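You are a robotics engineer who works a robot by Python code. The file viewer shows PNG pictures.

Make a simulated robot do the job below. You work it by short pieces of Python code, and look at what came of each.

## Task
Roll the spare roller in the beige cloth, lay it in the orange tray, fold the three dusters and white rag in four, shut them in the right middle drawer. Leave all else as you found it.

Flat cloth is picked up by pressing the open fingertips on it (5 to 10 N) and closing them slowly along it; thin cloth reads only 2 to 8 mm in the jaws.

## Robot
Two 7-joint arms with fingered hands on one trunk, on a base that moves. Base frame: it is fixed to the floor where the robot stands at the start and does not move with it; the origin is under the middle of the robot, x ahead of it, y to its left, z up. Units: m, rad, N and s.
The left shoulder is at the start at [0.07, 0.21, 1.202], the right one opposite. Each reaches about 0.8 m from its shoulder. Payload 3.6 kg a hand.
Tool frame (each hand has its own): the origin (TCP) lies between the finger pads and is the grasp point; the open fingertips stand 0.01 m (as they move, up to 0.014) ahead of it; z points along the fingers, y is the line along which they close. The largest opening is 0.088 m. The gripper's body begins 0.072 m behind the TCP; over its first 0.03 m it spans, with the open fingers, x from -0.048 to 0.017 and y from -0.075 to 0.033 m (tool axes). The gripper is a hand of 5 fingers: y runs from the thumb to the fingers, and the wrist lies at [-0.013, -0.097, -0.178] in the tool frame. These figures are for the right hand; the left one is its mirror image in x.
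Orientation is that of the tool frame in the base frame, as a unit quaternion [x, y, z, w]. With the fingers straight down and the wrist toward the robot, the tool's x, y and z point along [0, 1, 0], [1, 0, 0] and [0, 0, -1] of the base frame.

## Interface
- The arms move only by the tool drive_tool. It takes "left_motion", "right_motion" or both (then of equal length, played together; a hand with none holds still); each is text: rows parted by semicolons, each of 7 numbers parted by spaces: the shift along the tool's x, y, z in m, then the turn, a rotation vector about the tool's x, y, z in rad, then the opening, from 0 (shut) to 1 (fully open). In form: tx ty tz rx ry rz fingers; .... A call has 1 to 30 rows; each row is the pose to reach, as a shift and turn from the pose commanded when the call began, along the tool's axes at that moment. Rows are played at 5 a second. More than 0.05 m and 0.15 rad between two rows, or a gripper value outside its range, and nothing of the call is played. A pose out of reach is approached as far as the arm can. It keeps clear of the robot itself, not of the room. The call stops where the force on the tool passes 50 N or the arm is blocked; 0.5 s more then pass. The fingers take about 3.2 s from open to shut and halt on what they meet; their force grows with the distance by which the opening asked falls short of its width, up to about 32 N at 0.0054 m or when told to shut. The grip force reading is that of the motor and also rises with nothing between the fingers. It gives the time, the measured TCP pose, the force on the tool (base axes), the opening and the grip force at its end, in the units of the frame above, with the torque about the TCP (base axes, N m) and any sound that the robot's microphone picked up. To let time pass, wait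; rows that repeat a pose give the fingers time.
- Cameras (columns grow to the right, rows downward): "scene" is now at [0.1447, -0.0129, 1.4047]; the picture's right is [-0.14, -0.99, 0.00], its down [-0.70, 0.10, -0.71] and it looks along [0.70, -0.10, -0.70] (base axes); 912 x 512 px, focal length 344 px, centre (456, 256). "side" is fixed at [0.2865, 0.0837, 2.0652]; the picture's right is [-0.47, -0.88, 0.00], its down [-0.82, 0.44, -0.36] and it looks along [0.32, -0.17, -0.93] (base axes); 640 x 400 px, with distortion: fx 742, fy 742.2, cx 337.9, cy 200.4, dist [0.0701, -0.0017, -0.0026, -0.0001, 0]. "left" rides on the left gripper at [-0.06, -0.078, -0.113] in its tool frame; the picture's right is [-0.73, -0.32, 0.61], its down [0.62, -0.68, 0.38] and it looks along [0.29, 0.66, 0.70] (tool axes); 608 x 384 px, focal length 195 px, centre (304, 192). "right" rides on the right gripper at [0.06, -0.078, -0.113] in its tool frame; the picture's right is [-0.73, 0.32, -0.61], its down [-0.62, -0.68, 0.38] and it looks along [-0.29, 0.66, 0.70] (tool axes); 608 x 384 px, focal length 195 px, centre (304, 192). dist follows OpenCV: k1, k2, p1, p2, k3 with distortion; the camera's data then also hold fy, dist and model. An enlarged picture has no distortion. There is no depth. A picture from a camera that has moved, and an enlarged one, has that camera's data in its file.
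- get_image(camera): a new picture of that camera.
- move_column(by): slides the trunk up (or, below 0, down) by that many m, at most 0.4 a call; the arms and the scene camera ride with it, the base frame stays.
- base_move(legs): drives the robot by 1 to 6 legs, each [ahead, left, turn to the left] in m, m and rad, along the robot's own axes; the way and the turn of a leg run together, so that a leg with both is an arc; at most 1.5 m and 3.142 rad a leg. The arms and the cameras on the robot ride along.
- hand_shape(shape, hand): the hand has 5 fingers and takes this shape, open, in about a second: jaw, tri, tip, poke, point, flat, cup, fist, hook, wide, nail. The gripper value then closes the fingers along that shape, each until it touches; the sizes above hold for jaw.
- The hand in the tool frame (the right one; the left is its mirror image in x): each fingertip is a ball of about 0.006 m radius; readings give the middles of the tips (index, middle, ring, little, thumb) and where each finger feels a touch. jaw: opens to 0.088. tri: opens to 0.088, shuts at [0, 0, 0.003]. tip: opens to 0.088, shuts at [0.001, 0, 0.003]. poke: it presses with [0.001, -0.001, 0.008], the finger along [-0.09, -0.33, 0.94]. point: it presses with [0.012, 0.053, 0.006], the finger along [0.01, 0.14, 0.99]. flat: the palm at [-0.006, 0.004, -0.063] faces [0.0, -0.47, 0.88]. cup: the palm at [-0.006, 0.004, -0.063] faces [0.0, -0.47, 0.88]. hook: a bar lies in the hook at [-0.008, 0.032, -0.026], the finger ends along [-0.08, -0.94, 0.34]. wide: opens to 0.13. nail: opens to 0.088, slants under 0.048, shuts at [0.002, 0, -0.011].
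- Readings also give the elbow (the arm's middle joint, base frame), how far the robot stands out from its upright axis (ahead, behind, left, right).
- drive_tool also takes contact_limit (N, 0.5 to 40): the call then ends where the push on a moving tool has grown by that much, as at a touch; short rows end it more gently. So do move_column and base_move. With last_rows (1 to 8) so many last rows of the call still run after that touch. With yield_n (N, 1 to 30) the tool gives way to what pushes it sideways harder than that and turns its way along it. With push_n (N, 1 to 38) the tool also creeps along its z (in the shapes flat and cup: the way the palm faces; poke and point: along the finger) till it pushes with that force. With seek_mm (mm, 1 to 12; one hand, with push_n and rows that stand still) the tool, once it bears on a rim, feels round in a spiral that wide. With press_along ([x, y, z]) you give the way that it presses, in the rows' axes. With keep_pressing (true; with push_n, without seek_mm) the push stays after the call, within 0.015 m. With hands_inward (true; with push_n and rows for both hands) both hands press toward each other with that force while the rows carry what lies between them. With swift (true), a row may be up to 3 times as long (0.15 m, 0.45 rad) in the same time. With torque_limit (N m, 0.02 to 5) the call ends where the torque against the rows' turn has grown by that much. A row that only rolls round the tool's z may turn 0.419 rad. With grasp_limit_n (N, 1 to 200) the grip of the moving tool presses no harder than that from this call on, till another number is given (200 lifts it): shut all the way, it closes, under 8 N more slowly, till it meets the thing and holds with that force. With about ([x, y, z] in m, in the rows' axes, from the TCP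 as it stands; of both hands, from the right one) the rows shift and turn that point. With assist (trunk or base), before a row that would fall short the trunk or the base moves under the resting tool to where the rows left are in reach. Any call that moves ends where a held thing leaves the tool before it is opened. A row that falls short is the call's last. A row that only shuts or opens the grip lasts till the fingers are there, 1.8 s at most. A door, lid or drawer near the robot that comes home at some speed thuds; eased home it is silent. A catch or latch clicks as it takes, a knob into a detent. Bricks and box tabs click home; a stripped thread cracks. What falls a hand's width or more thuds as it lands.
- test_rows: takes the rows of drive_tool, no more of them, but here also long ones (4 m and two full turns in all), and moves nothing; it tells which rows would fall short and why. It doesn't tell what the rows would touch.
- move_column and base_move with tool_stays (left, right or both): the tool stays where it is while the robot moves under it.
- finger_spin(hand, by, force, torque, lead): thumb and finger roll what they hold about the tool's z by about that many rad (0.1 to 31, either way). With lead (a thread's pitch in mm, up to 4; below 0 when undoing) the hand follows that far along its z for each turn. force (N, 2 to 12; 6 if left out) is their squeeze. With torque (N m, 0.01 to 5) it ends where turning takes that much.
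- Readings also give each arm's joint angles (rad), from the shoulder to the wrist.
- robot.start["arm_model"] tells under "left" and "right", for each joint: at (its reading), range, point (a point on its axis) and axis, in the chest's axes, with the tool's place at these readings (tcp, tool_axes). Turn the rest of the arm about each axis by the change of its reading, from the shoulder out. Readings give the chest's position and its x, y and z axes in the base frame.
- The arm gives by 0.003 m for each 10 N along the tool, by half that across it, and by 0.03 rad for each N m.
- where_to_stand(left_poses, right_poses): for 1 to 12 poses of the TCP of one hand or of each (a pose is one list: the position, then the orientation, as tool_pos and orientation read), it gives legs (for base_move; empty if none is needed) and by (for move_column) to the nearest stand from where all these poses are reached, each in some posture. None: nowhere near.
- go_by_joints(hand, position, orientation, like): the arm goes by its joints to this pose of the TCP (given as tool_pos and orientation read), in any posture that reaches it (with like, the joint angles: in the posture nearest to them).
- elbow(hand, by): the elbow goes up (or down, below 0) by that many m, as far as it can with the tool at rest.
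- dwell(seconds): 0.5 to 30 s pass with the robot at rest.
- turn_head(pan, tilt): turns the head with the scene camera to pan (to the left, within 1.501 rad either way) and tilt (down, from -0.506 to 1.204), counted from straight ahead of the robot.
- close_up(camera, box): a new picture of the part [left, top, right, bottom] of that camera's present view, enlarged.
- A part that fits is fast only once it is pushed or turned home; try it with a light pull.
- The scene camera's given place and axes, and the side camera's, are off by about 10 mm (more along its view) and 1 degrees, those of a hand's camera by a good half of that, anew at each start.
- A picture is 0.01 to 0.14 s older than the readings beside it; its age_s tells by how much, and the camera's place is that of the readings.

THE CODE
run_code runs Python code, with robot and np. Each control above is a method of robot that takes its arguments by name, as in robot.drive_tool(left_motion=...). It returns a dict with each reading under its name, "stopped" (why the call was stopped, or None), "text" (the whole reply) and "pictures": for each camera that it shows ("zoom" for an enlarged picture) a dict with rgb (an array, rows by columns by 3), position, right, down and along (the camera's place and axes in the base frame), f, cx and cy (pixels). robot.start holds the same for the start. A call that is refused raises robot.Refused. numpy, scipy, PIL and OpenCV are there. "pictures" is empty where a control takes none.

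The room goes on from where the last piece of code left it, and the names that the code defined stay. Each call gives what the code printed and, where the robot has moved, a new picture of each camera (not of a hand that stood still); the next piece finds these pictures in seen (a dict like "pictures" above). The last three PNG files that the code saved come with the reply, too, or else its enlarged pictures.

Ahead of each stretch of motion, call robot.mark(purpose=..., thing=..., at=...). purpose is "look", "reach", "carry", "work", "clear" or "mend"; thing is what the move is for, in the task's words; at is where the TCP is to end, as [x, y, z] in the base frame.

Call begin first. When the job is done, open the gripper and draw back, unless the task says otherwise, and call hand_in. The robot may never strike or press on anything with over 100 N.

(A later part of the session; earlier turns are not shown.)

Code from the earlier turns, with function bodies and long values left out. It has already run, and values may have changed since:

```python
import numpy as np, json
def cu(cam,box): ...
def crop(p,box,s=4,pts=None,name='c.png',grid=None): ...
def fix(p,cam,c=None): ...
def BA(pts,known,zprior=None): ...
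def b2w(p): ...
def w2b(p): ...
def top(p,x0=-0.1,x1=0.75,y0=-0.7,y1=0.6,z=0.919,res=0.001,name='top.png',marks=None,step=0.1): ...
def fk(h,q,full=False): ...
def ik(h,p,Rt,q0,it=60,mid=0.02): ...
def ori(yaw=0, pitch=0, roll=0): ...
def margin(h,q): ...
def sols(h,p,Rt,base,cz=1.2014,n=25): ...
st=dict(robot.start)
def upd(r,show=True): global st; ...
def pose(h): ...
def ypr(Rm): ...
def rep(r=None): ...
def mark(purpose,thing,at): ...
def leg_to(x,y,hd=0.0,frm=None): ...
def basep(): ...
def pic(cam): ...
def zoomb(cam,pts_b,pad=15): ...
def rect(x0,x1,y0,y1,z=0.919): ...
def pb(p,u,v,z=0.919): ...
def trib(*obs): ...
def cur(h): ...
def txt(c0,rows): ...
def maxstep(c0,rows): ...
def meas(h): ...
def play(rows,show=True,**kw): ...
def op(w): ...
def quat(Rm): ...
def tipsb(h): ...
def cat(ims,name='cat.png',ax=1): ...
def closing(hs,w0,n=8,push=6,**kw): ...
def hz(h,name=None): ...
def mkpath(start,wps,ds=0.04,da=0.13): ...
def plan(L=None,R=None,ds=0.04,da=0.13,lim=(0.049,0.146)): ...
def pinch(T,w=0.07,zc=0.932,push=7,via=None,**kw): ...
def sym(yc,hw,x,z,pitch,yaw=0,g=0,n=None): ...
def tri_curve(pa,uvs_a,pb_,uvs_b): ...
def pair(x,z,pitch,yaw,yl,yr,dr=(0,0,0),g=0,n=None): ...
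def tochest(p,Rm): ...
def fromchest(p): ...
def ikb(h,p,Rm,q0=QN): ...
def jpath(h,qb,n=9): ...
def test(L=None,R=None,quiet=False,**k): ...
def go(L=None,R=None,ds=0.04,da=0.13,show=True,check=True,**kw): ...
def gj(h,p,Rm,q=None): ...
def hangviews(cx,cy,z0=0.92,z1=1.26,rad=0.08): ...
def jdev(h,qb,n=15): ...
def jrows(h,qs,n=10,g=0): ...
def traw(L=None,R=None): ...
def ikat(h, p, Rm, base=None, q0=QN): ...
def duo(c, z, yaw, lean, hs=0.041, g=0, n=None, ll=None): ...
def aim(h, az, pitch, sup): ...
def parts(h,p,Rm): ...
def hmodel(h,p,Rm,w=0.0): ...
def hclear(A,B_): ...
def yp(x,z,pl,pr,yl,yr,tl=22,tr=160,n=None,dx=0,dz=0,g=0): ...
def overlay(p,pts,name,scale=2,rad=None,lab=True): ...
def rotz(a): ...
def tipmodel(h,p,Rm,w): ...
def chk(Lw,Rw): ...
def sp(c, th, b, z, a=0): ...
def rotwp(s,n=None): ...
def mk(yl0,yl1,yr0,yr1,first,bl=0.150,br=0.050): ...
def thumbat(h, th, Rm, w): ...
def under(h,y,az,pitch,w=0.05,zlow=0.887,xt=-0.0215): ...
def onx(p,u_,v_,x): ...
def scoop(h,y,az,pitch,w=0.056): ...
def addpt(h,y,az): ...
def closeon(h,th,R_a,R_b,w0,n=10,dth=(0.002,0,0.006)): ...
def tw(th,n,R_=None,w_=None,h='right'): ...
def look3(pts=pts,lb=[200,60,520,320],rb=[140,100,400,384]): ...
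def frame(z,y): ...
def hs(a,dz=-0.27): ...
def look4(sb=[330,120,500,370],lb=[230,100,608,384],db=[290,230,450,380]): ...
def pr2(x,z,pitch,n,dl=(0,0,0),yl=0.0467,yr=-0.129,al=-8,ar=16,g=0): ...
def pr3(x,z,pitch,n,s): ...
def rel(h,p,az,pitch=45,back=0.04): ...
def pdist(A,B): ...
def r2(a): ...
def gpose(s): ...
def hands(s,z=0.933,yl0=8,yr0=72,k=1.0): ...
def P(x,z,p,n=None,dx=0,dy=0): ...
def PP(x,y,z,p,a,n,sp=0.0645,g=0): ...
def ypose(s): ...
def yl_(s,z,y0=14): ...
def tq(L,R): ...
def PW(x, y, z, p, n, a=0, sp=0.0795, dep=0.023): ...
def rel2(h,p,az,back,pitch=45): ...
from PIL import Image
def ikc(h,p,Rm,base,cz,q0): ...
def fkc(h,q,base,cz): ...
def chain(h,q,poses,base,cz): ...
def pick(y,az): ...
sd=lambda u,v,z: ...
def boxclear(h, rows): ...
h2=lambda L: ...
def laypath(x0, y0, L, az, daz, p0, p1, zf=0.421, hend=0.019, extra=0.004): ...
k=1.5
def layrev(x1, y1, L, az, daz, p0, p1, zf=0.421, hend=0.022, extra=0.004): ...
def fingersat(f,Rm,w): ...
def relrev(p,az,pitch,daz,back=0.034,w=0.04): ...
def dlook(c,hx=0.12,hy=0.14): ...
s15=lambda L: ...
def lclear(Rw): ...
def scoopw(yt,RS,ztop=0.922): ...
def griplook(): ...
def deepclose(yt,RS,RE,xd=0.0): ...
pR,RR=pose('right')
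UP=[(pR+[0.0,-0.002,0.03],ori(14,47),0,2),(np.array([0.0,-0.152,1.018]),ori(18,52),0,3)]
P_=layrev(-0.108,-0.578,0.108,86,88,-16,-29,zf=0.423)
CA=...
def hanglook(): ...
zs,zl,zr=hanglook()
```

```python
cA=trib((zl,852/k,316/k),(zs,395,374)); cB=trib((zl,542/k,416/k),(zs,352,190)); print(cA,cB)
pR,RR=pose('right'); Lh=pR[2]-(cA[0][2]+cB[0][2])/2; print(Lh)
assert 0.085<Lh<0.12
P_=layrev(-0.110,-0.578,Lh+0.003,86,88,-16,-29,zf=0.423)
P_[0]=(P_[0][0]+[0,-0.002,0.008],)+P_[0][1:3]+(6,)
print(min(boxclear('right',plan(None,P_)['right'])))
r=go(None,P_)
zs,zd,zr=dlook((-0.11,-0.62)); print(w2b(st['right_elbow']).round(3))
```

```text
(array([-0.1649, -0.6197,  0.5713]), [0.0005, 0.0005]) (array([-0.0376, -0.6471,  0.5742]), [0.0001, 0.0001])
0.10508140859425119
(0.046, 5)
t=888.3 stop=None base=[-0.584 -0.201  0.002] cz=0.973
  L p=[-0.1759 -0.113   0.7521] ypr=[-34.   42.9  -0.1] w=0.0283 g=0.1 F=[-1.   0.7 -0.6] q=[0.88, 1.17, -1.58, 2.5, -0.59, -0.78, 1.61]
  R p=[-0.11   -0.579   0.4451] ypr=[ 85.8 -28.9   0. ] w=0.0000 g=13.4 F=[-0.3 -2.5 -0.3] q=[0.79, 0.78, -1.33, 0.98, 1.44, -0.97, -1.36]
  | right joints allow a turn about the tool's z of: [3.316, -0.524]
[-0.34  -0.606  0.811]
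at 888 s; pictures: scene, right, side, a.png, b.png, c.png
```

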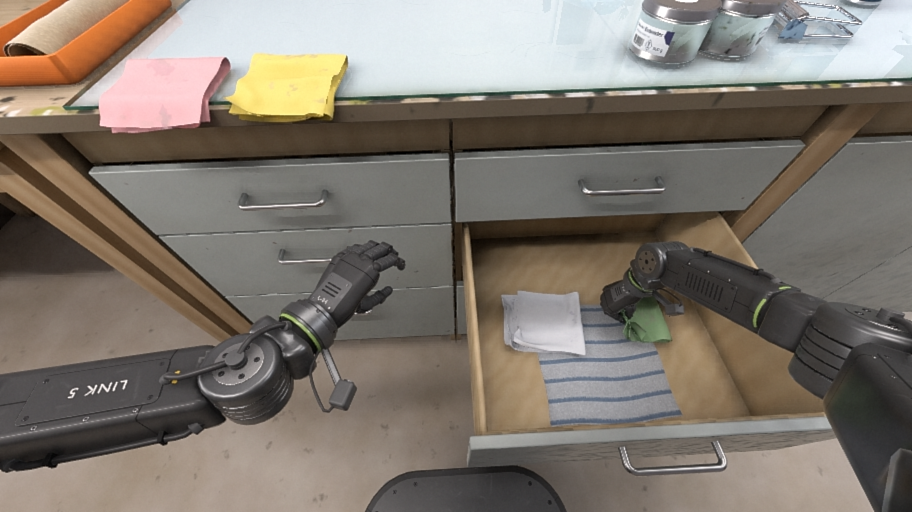

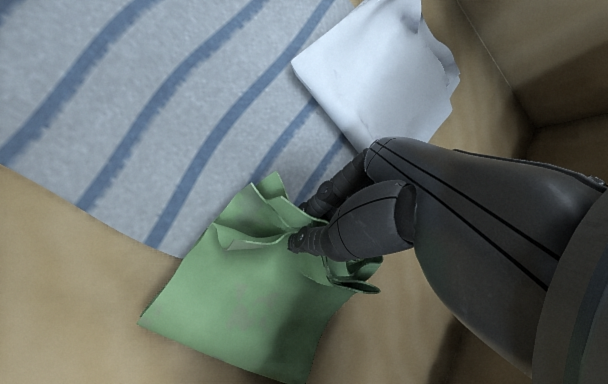

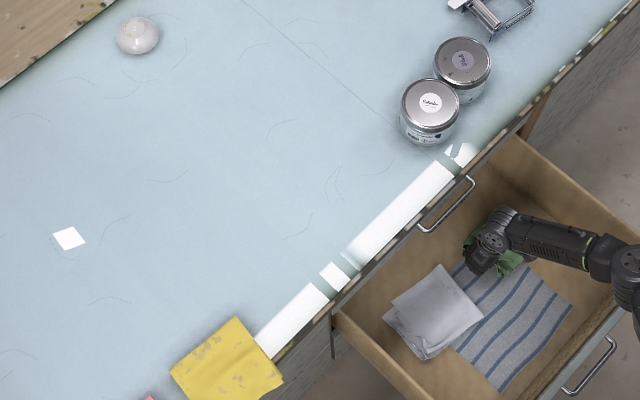

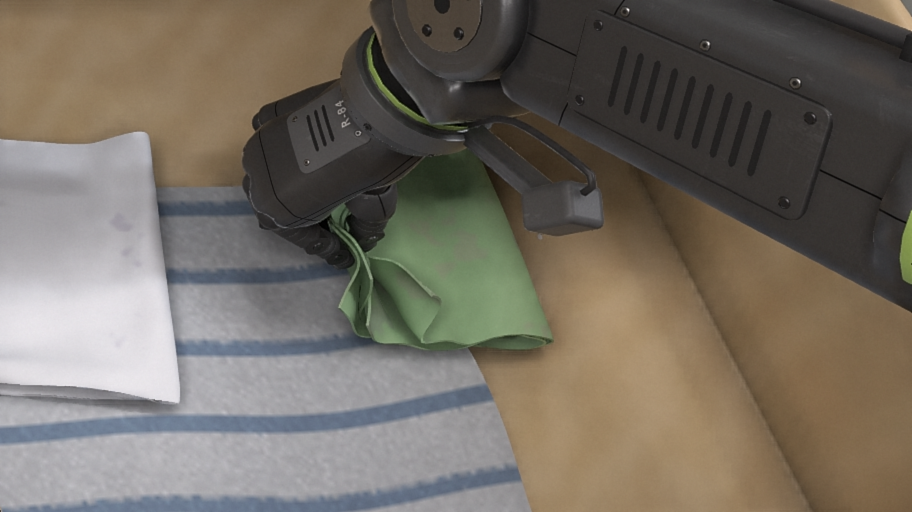

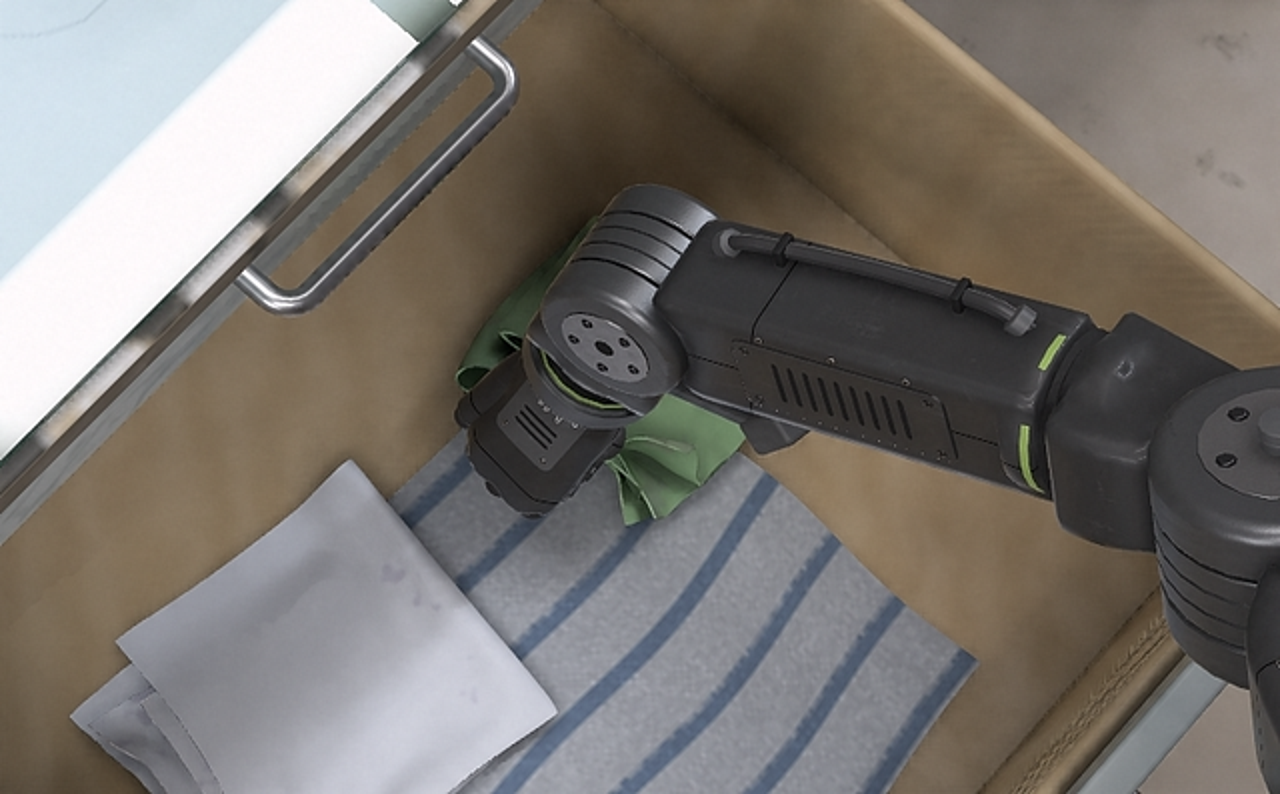

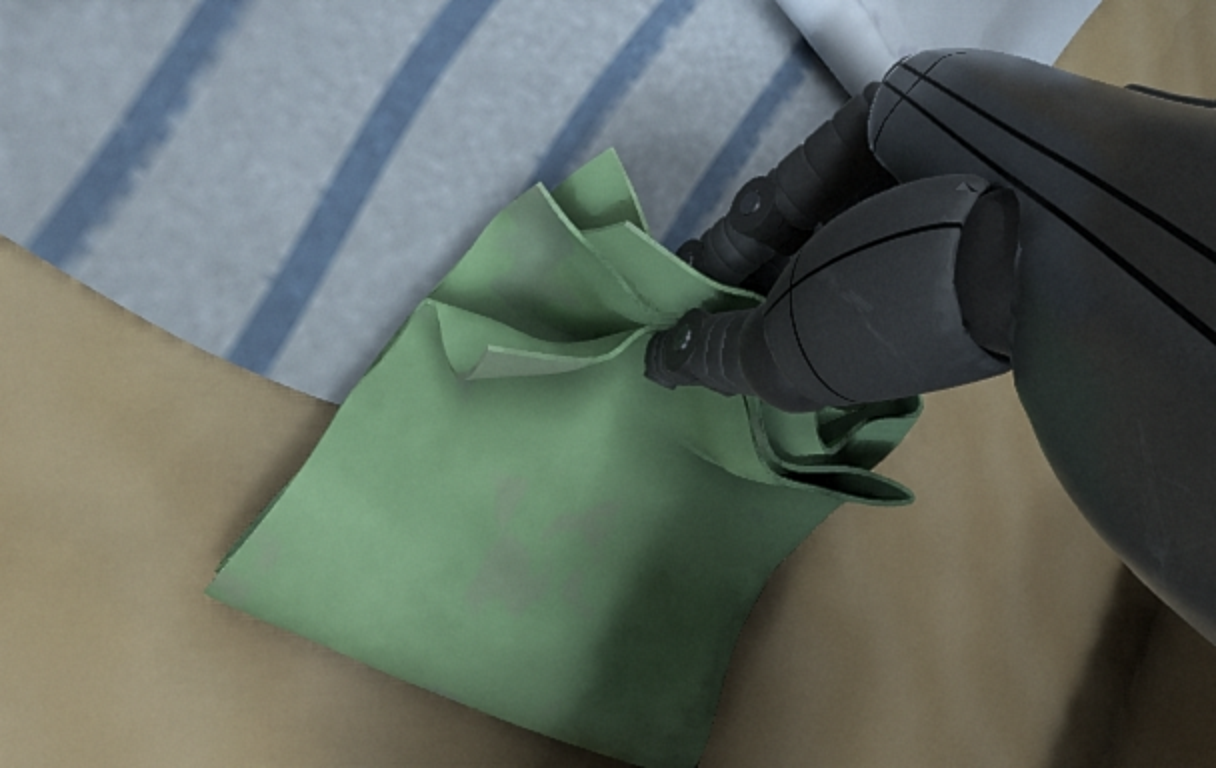

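```python
pR,RR=pose('right')
RL_=relrev(pR,86,-29,88,back=0.036,w=0.04)
Rw=RL_+[(np.array([-0.112,-0.51,0.59]),ori(76,-16),op(0.046),3)]
print(min(boxclear('right',plan(None,Rw)['right'])))
mark('clear','green duster',Rw[-1][0])
r=go(None,Rw)
zs,zd,zr=dlook((-0.11,-0.62))
```

```text
(0.025, 5)
t=891.7 stop=None base=[-0.584 -0.201  0.002] cz=0.974
  L p=[-0.1759 -0.1131  0.7521] ypr=[-34.   42.9  -0.1] w=0.0283 g=0.0 F=[-1.   0.  -0.1] q=[0.88, 1.17, -1.58, 2.5, -0.6, -0.78, 1.62]
  R p=[-0.1127 -0.5088  0.5898] ypr=[ 76.2 -16.3  -0.1] w=0.0448 g=0.1 F=[-0.2 -1.4 -0.4] q=[0.9, 1.05, -1.24, 1.56, 1.54, -1.08, -0.94]
  | right joints allow a turn about the tool's z of: [1.571, -1.222]
at 892 s; pictures: scene, right, side, a.png, b.png, c.png
```

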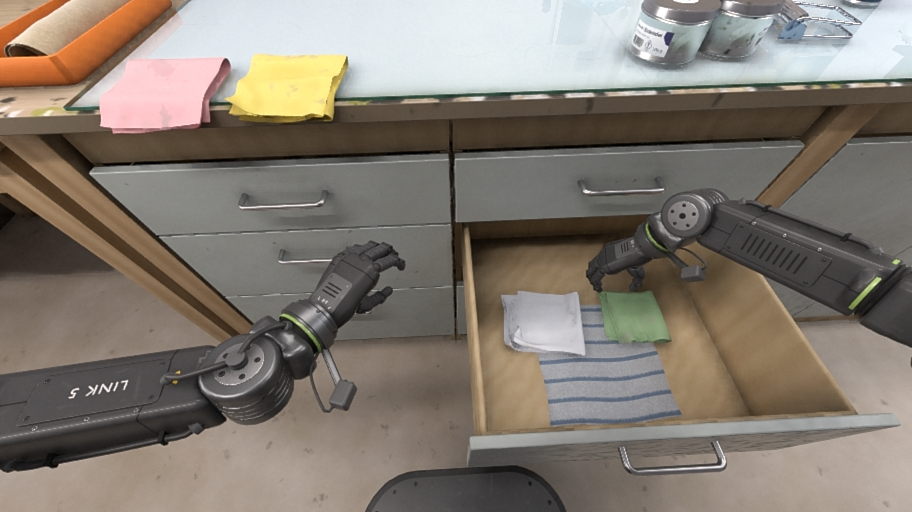

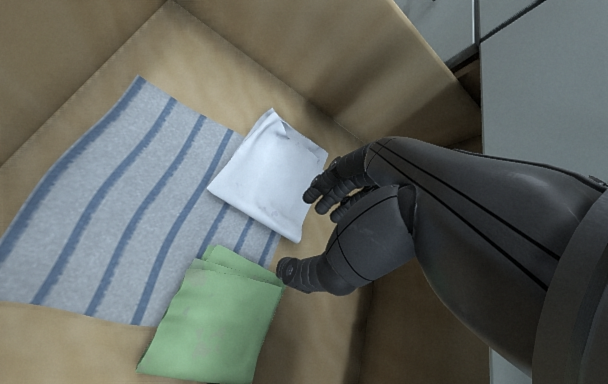

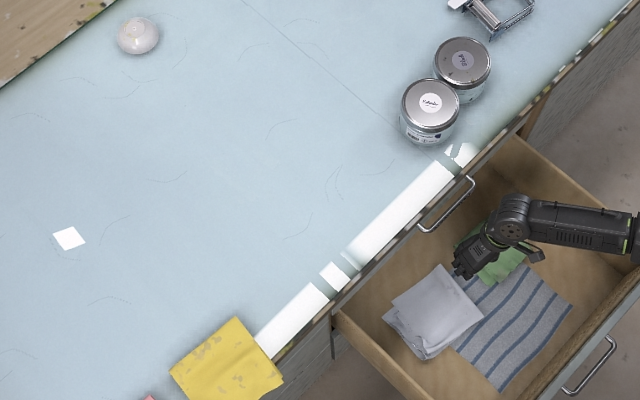

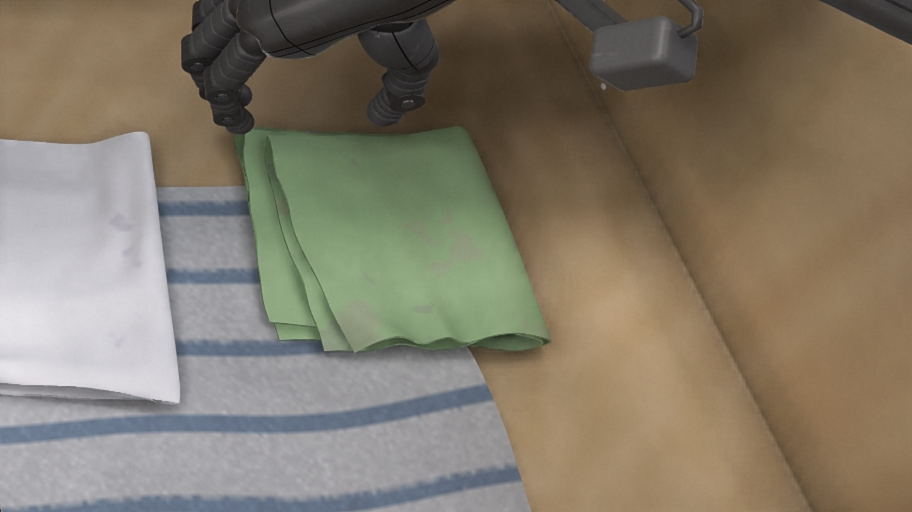

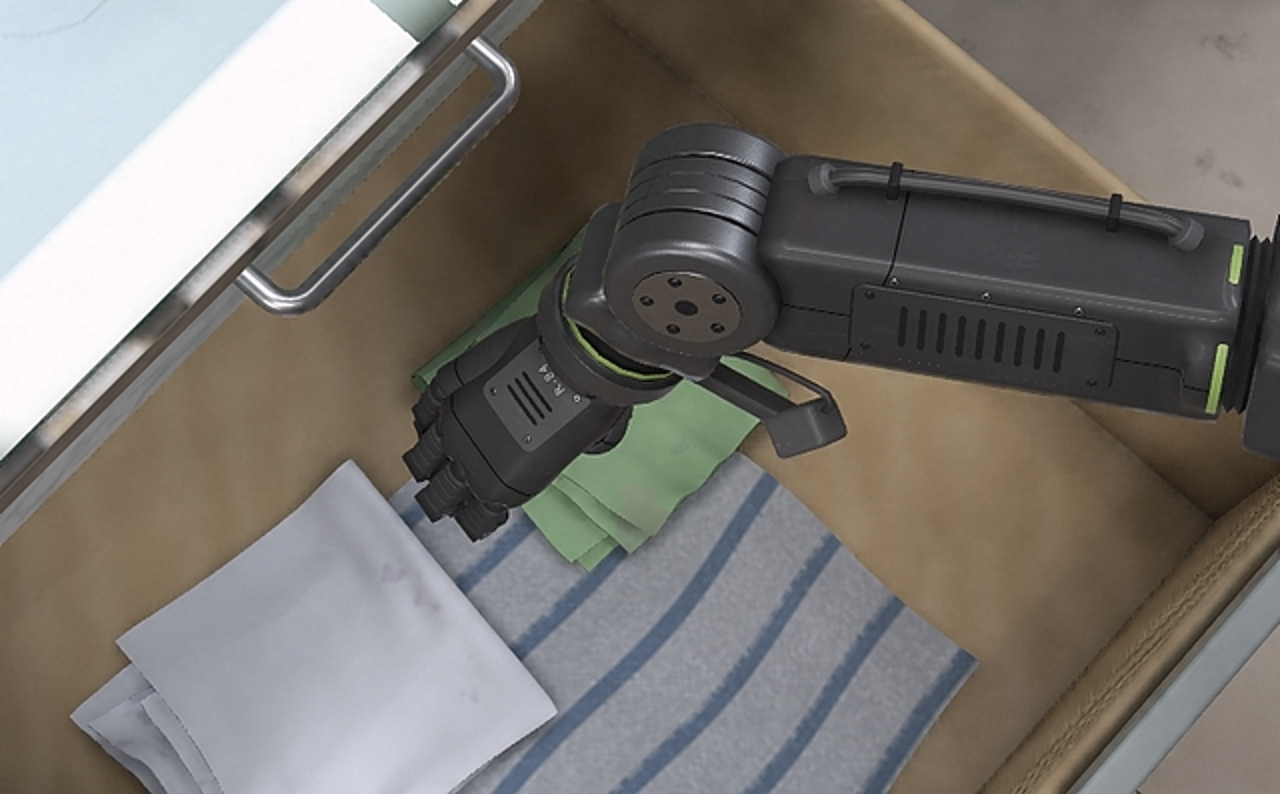

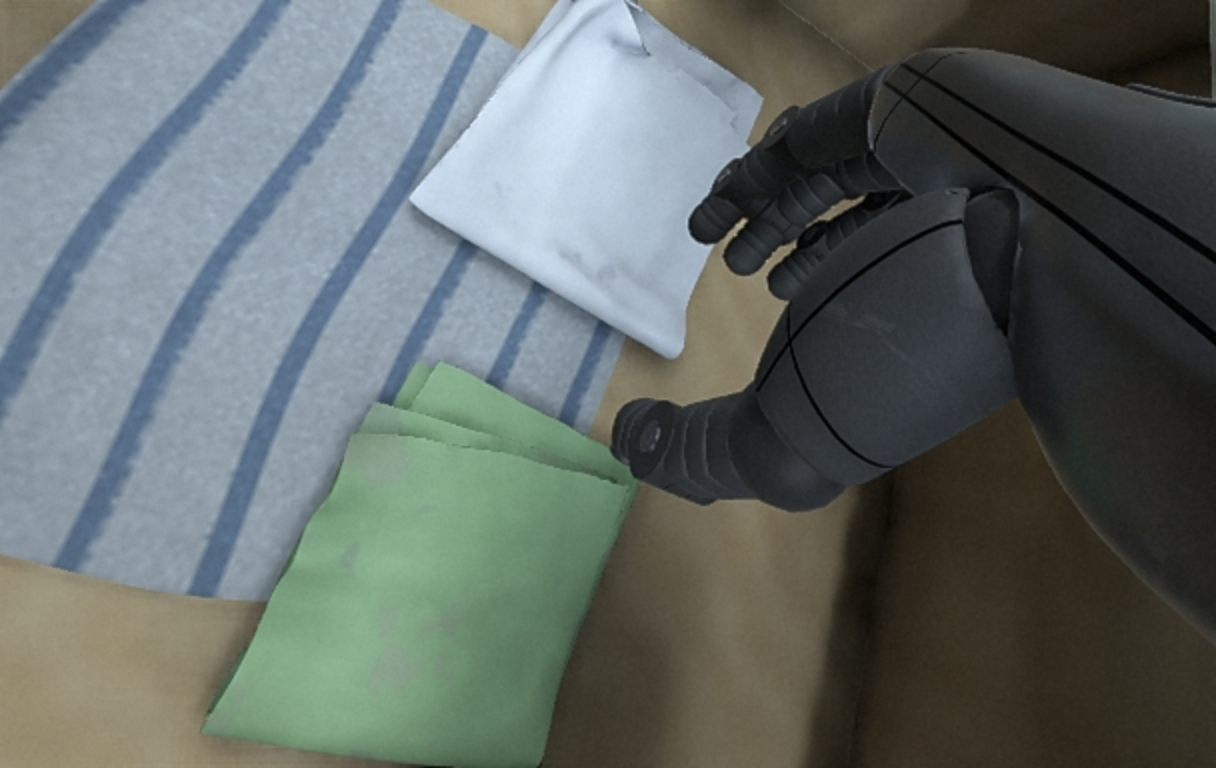

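```python
z1=zoomb('scene',[(-0.03,-0.53,0.42),(-0.03,-0.69,0.42),(-0.18,-0.53,0.42),(-0.18,-0.69,0.42)],pad=2); Image.fromarray(z1['rgb']).resize((1368,768)).save('a.png')
z2=fix(cu('right',[125,230,300,384]),'right'); Image.fromarray(z2['rgb']).resize((1216,768)).save('b.png')
for nm,a,b in [('top',(355,352),(352,434)),('2nd',(323,350),(375,403)),('3rd',(269,321),(441,362)),('bottom',(280,340),(417,362)),('crease near',(550,342),(202,731)),('c1 top',(268,136),(630,486))]:
    print(nm,trib((zs,*a),(zr,b[0]/2,b[1]/2)))
print([pb(zs,u,v,z).round(3) for u,v,z in [(463,127,0.432),(236,134,0.426)]])
```

```text
top (array([-0.1638, -0.5742,  0.4313]), [0.0009, 0.0009])
2nd (array([-0.1603, -0.5611,  0.4265]), [0.0004, 0.0004])
3rd (array([-0.1431, -0.538 ,  0.427 ]), [0.0007, 0.0007])
bottom (array([-0.1525, -0.5413,  0.4248]), [0.0011, 0.0011])
crease near (array([-0.1651, -0.6733,  0.4336]), [0.0013, 0.0013])
c1 top (array([-0.0423, -0.5641,  0.4426]), [0.0007, 0.0007])
[array([-0.037, -0.681,  0.432]), array([-0.032, -0.555,  0.426])]
at 892 s; pictures: a.png, b.png
```

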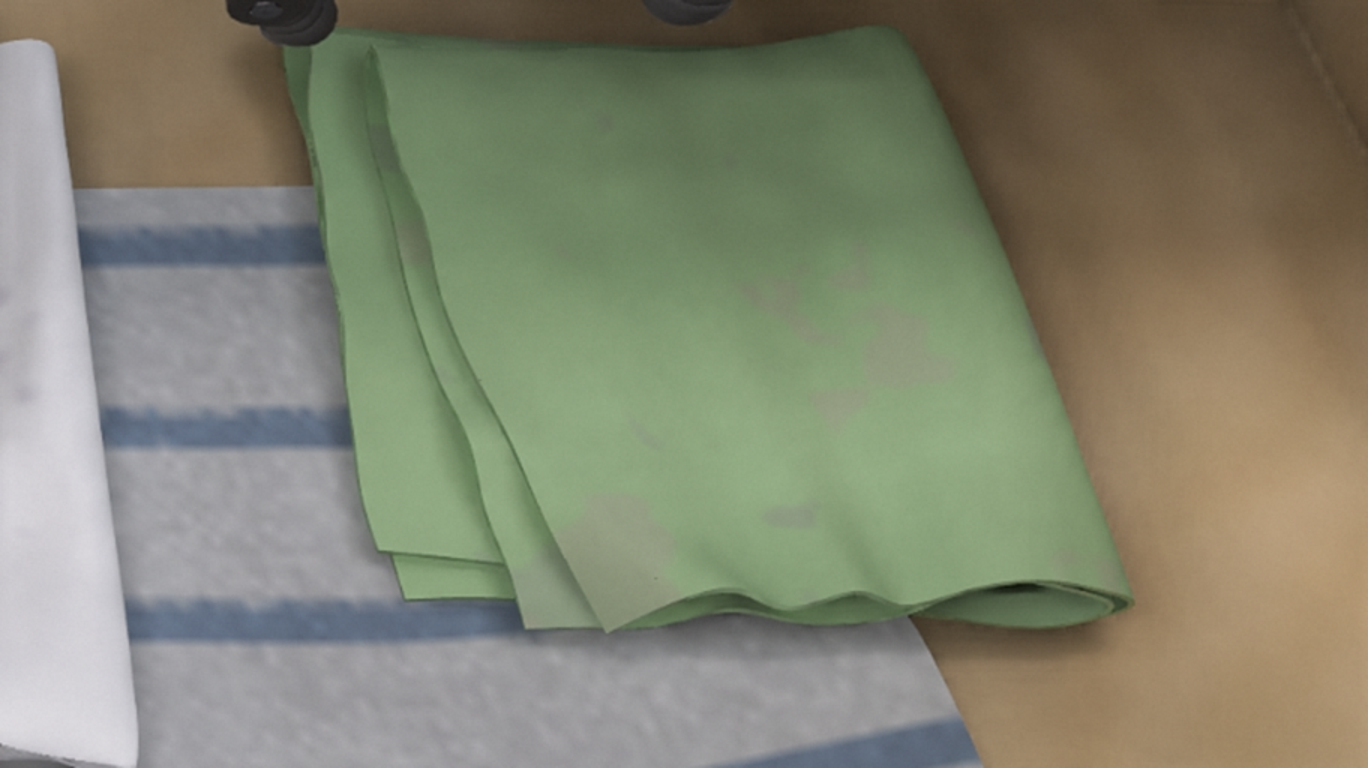

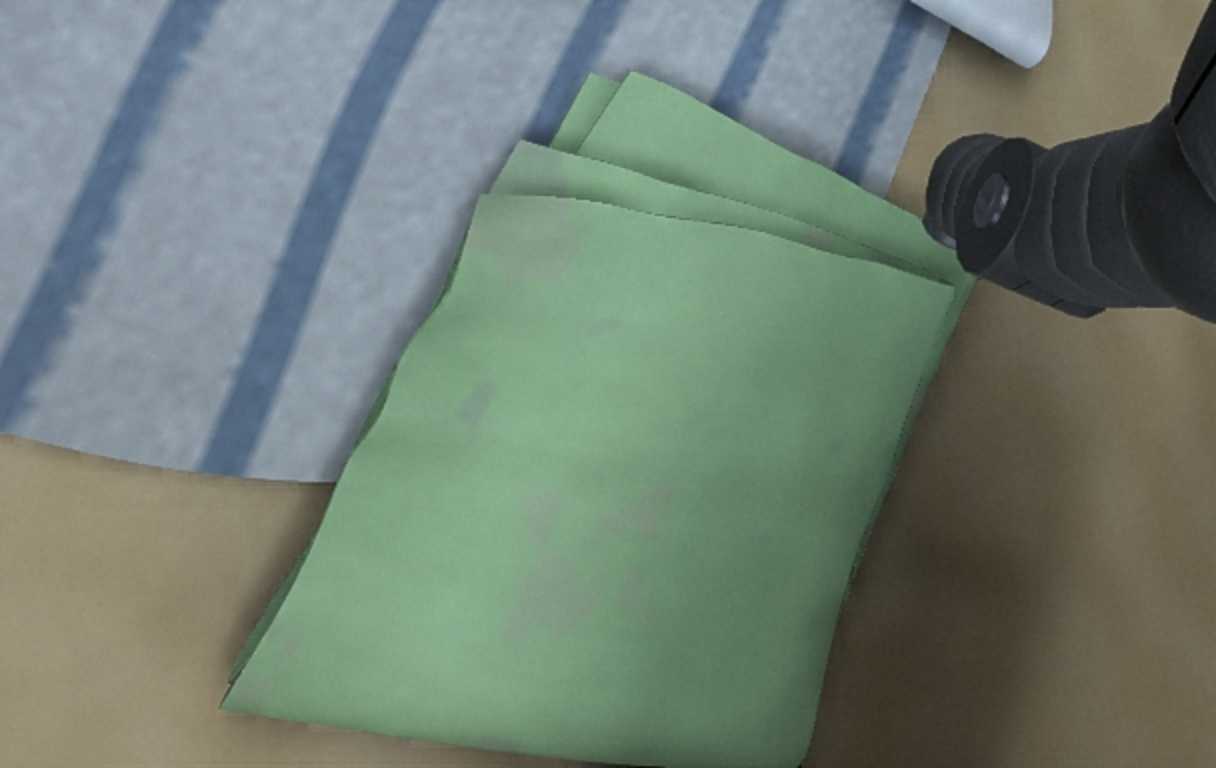

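```python
Rm=ori(84,-6)
Rw=[(np.array([-0.135,-0.575,0.51]),ori(82,-9),op(0.018),4),(np.array([-0.150,-0.604,0.455]),Rm,0,4),(np.array([-0.150,-0.603,0.4365]),Rm,0,3),(np.array([-0.150,-0.580,0.436]),Rm,0,4)]
print(test(None,Rw),min(boxclear('right',plan(None,Rw)['right'])))
mark('work','green duster',Rw[-1][0])
r=go(None,Rw); print(tipsb('right').round(4))
z1=zoomb('scene',[(-0.03,-0.53,0.42),(-0.03,-0.69,0.42),(-0.18,-0.53,0.42),(-0.18,-0.69,0.42)],pad=2); Image.fromarray(z1['rgb']).resize((1368,768)).save('a.png')
z2=fix(cu('right',[170,160,400,384]),'right'); Image.fromarray(z2['rgb']).resize((1216,768)).save('b.png')
```

```text
15 rows: every row is in reach
True (0.033, 3)
t=895.1 stop=None base=[-0.584 -0.201  0.002] cz=0.974
  L p=[-0.1759 -0.1131  0.7521] ypr=[-34.   42.9  -0.1] w=0.0283 g=0.1 F=[-1.6  0.2 -0.3] q=[0.88, 1.17, -1.58, 2.5, -0.6, -0.78, 1.62]
  R p=[-0.1491 -0.5811  0.4355] ypr=[84.1 -6.   0. ] w=0.0000 g=14.5 F=[-0.6 -1.5  0.7] q=[0.6, 0.84, -1.09, 0.87, 1.92, -1.02, -1.87]
  | right joints allow a turn about the tool's z of: [0.698, -0.524]
[[-0.1541 -0.5801  0.4328]
 [-0.1385 -0.5831  0.4317]
 [-0.125  -0.5852  0.4355]
 [-0.1141 -0.5837  0.4454]
 [-0.1467 -0.5829  0.4327]]
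at 896 s; pictures: scene, right, side, a.png, b.png
```

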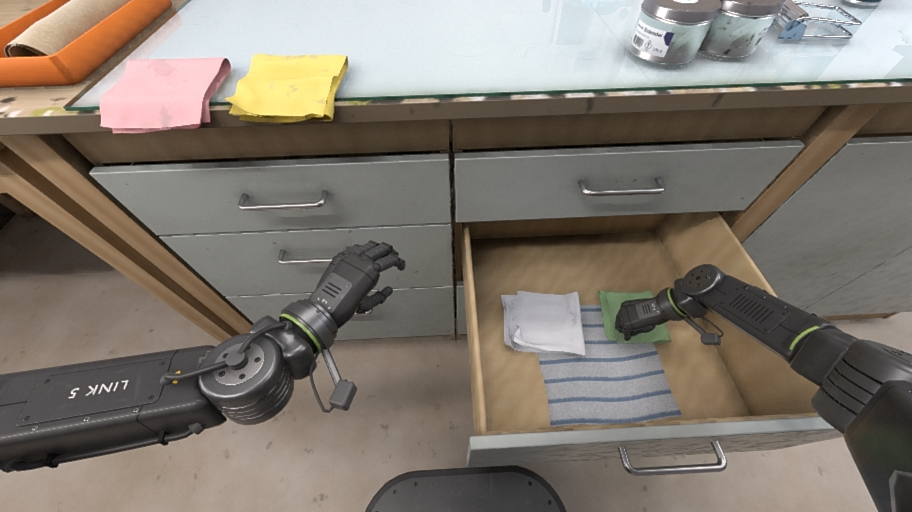

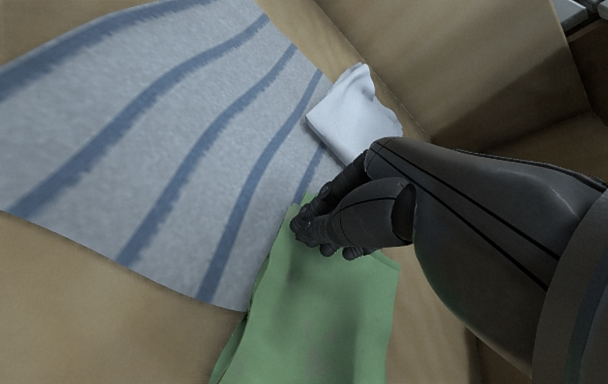

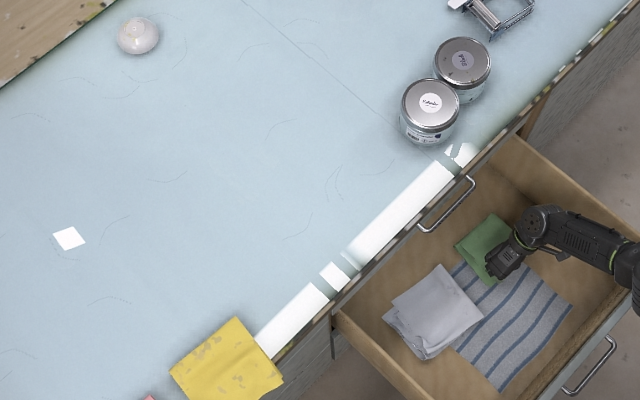

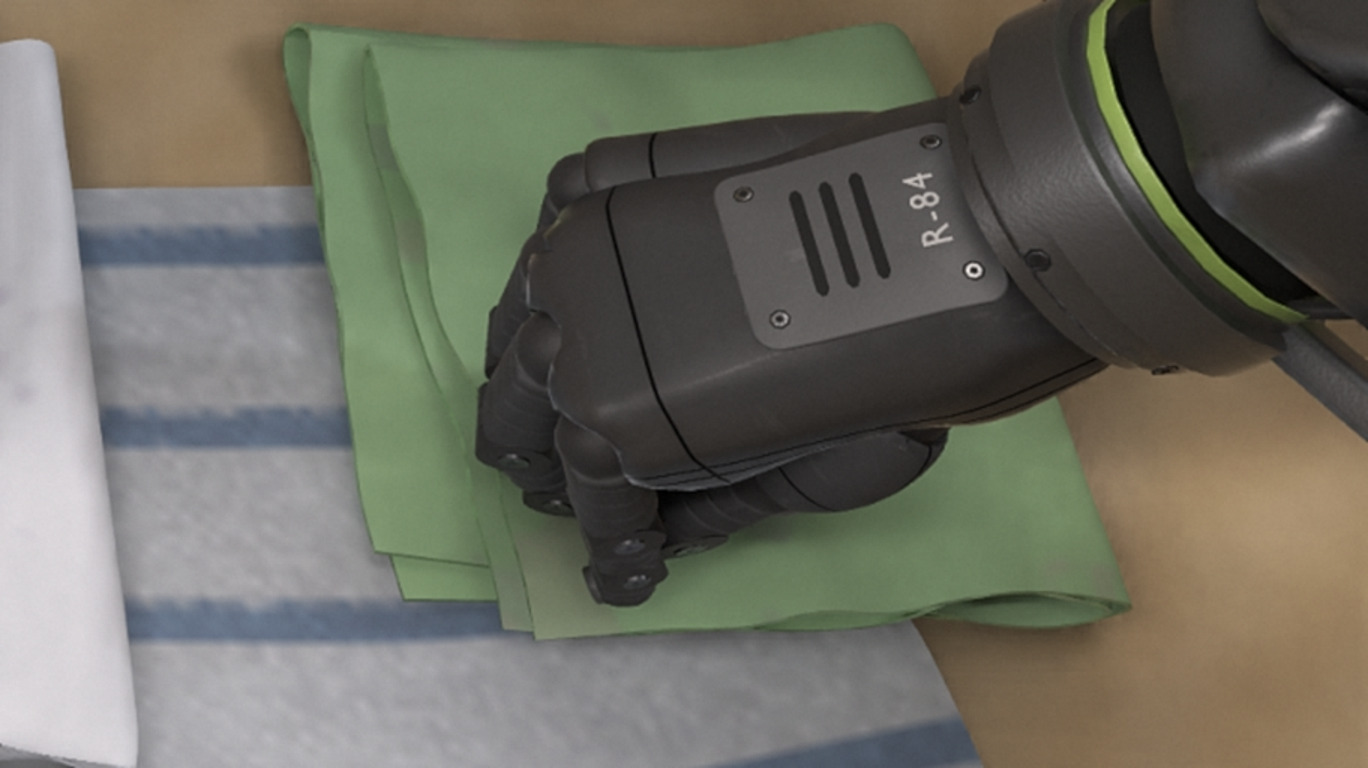

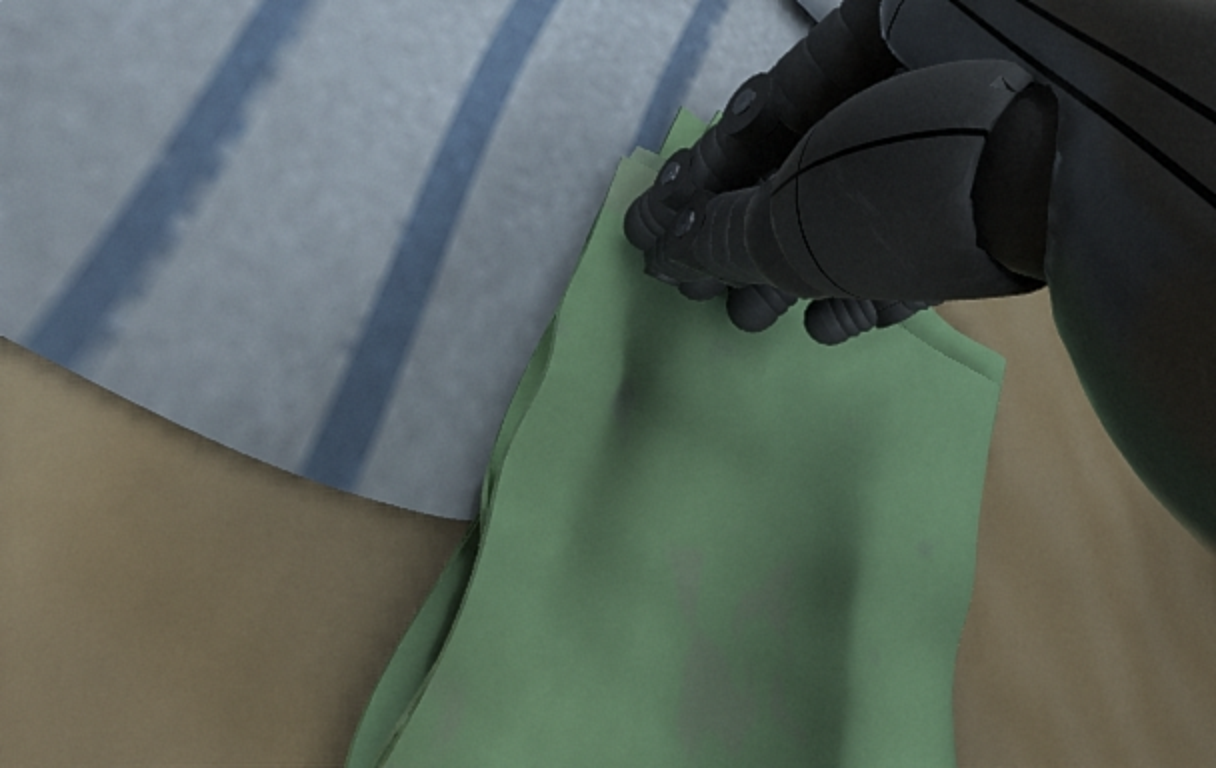

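```python
Rw=[(np.array([-0.149,-0.569,0.4345]),Rm,0,3),(np.array([-0.148,-0.567,0.46]),Rm,0,2),(np.array([-0.12,-0.50,0.50]),ori(78,-6),0,3)]
mark('work','green duster',Rw[0][0])
r=go(None,Rw)
z1=zoomb('scene',[(-0.0,-0.30,0.42),(-0.0,-0.69,0.42),(-0.2,-0.30,0.42),(-0.2,-0.69,0.42)],pad=2); Image.fromarray(z1['rgb']).resize((1368,768)).save('a.png')
z2=pic('right'); Image.fromarray(z2['rgb']).resize((1216,768)).save('b.png')
zd=zoomb('side',[(-0.0,-0.30,0.42),(-0.0,-0.69,0.42),(-0.2,-0.30,0.42),(-0.2,-0.69,0.42)],pad=2); Image.fromarray(zd['rgb']).resize((1280,794)).save('c.png')
```

```text
t=898.6 stop=None base=[-0.584 -0.201  0.002] cz=0.973
  L p=[-0.1759 -0.1131  0.7522] ypr=[-34.   42.9  -0.1] w=0.0283 g=0.0 F=[-1.1  0.1 -0.3] q=[0.88, 1.17, -1.58, 2.5, -0.59, -0.78, 1.61]
  R p=[-0.1205 -0.4988  0.5003] ypr=[77.9 -5.8  0. ] w=0.0000 g=3.1 F=[-0.6 -1.1  0.1] q=[0.7, 0.94, -1.19, 1.3, 1.77, -0.89, -1.33]
  | right joints allow a turn about the tool's z of: [0.524, -1.92]
at 900 s; pictures: scene, right, side, a.png, b.png, c.png
```

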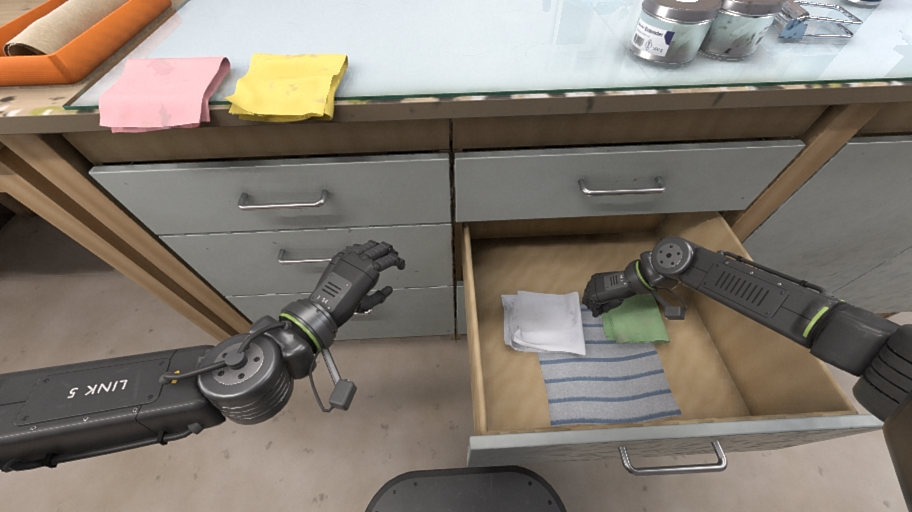

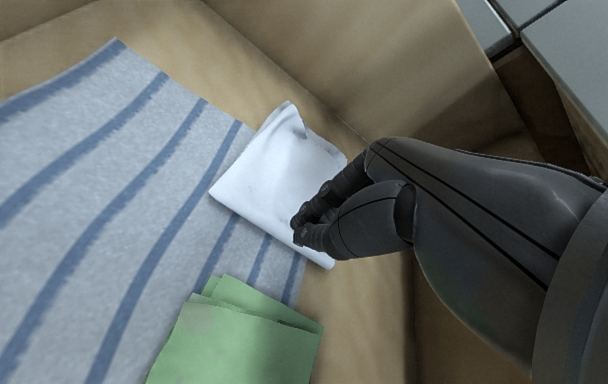

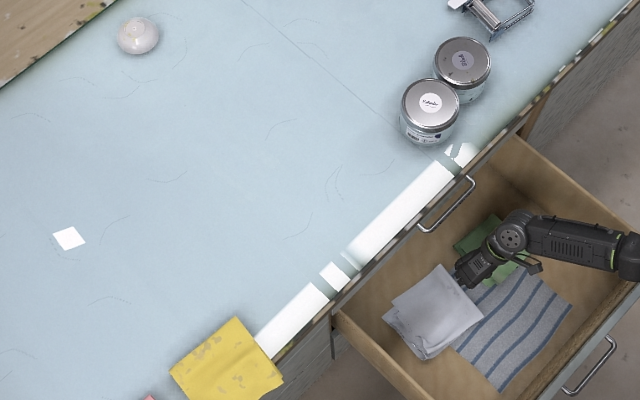

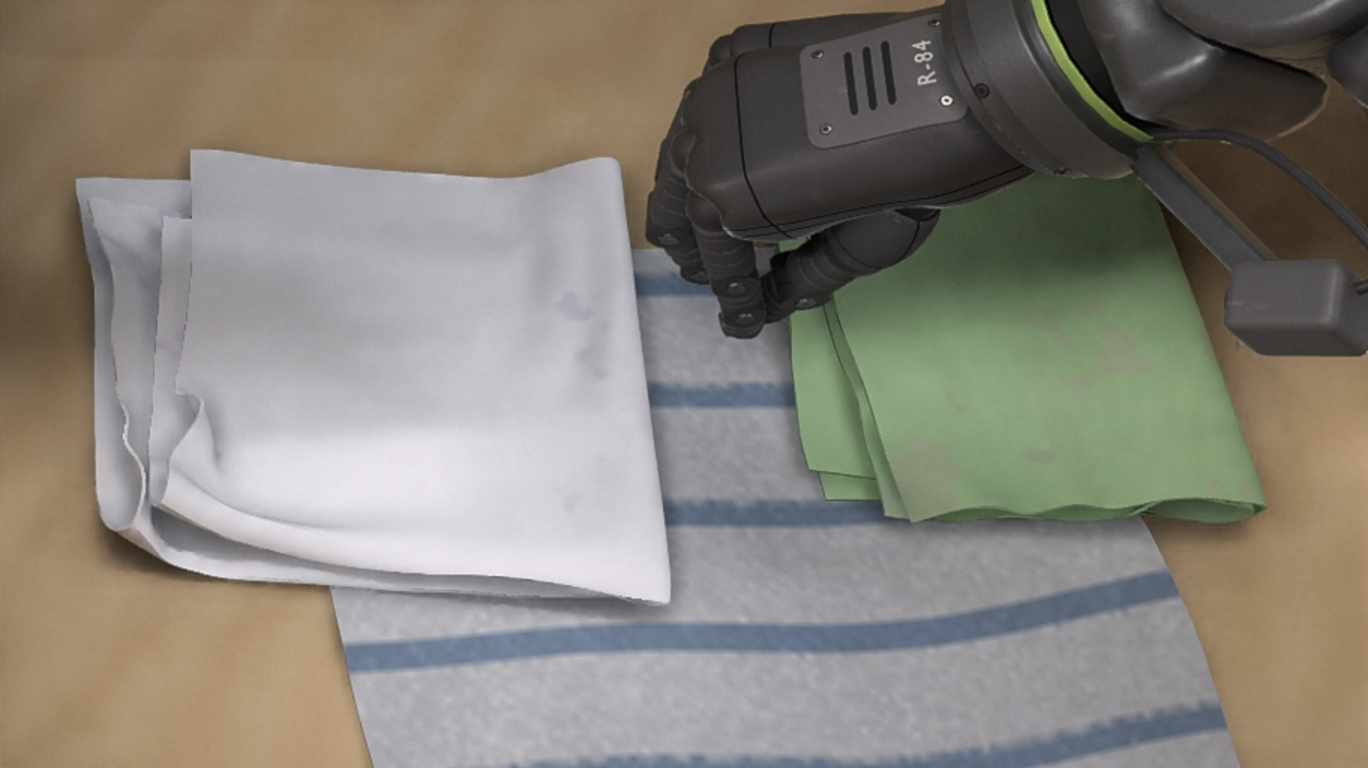

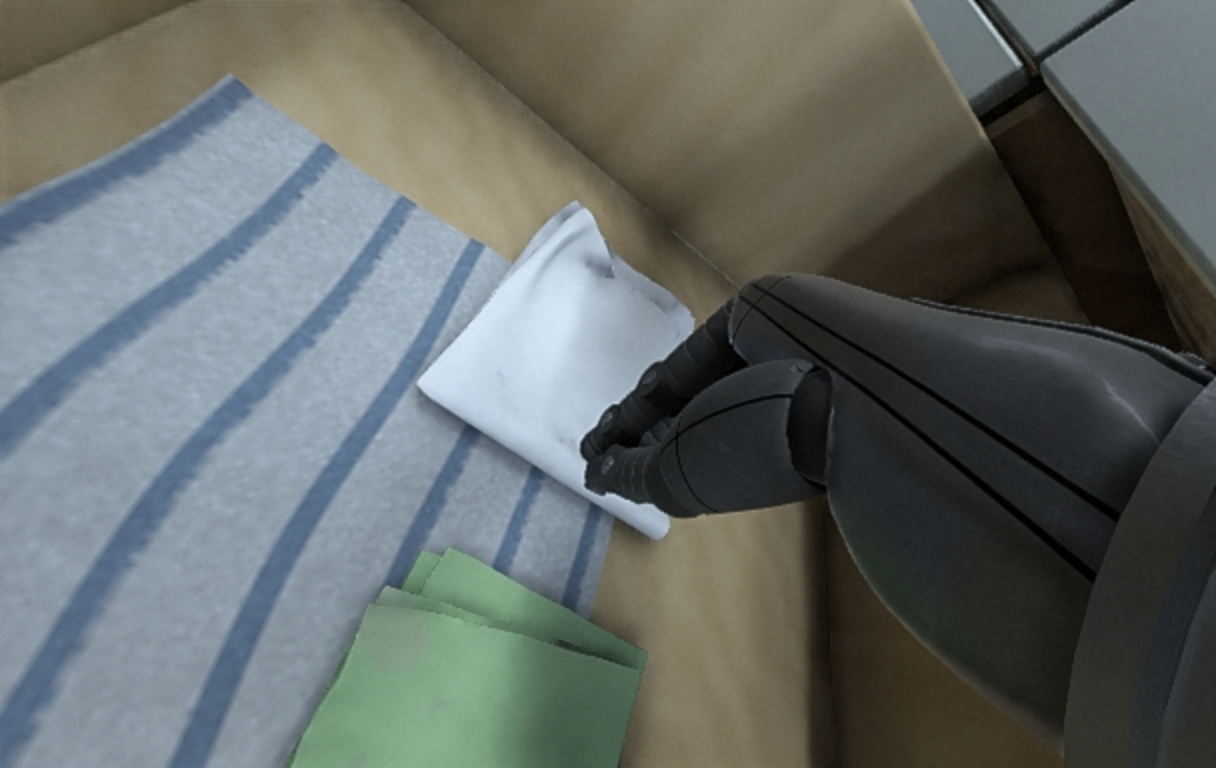

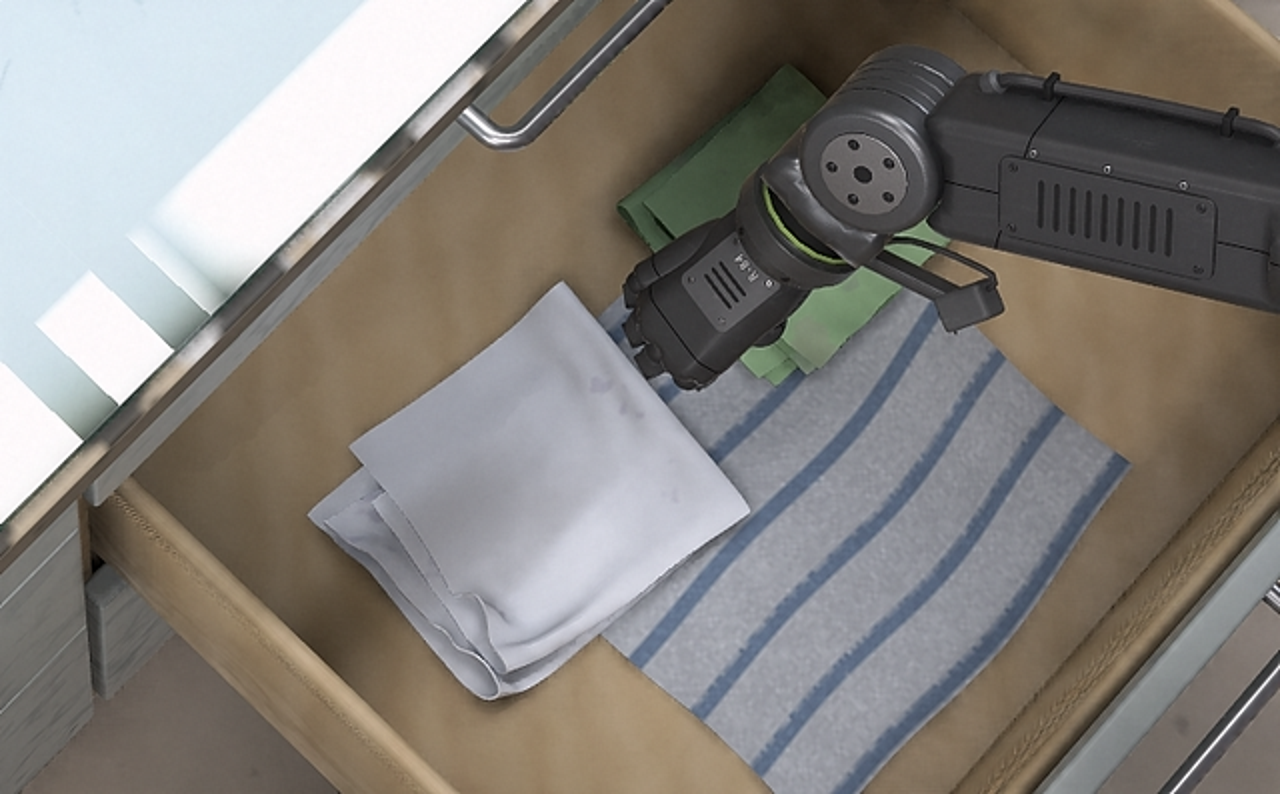

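```python
Rm=ori(72,-4)
Rw=[(np.array([-0.078,-0.43,0.47]),Rm,0,3),(np.array([-0.062,-0.405,0.4335]),Rm,0,4),(np.array([-0.064,-0.373,0.433]),Rm,0,5)]
print(test(None,Rw),min(boxclear('right',plan(None,Rw)['right'])))
mark('work','white rag',Rw[-1][0])
r=go(None,Rw); print(tipsb('right').round(4))
z1=zoomb('scene',[(-0.0,-0.30,0.42),(-0.0,-0.69,0.42),(-0.2,-0.30,0.42),(-0.2,-0.69,0.42)],pad=2); Image.fromarray(z1['rgb']).resize((1368,768)).save('a.png')
z2=fix(cu('right',[170,130,420,384]),'right'); Image.fromarray(z2['rgb']).resize((1216,768)).save('b.png')
zd=zoomb('side',[(-0.0,-0.30,0.42),(-0.0,-0.69,0.42),(-0.2,-0.30,0.42),(-0.2,-0.69,0.42)],pad=2); Image.fromarray(zd['rgb']).resize((1280,794)).save('c.png')
```

```text
12 rows: every row is in reach
True (0.043, 4)
t=905.2 stop=None base=[-0.584 -0.2    0.002] cz=0.974
  L p=[-0.1759 -0.1127  0.752 ] ypr=[-34.   42.9  -0.1] w=0.0283 g=0.1 F=[-1.1  0.5 -0.1] q=[0.88, 1.17, -1.58, 2.5, -0.6, -0.78, 1.62]
  R p=[-0.0632 -0.3737  0.4328] ypr=[72.1 -4.2 -0.4] w=0.0000 g=14.0 F=[-0.4 -0.9  0.6] q=[0.75, 0.5, -1.23, 0.89, 1.67, -0.76, -1.25]
  | right joints allow a turn about the tool's z of: [0.349, -0.349]
[[-0.0669 -0.3716  0.4297]
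 [-0.0528 -0.3767  0.4282]
 [-0.041  -0.3824  0.4331]
 [-0.0295 -0.3835  0.4425]
 [-0.0602 -0.3737  0.4306]]
at 907 s; pictures: scene, right, side, a.png, b.png, c.png
```

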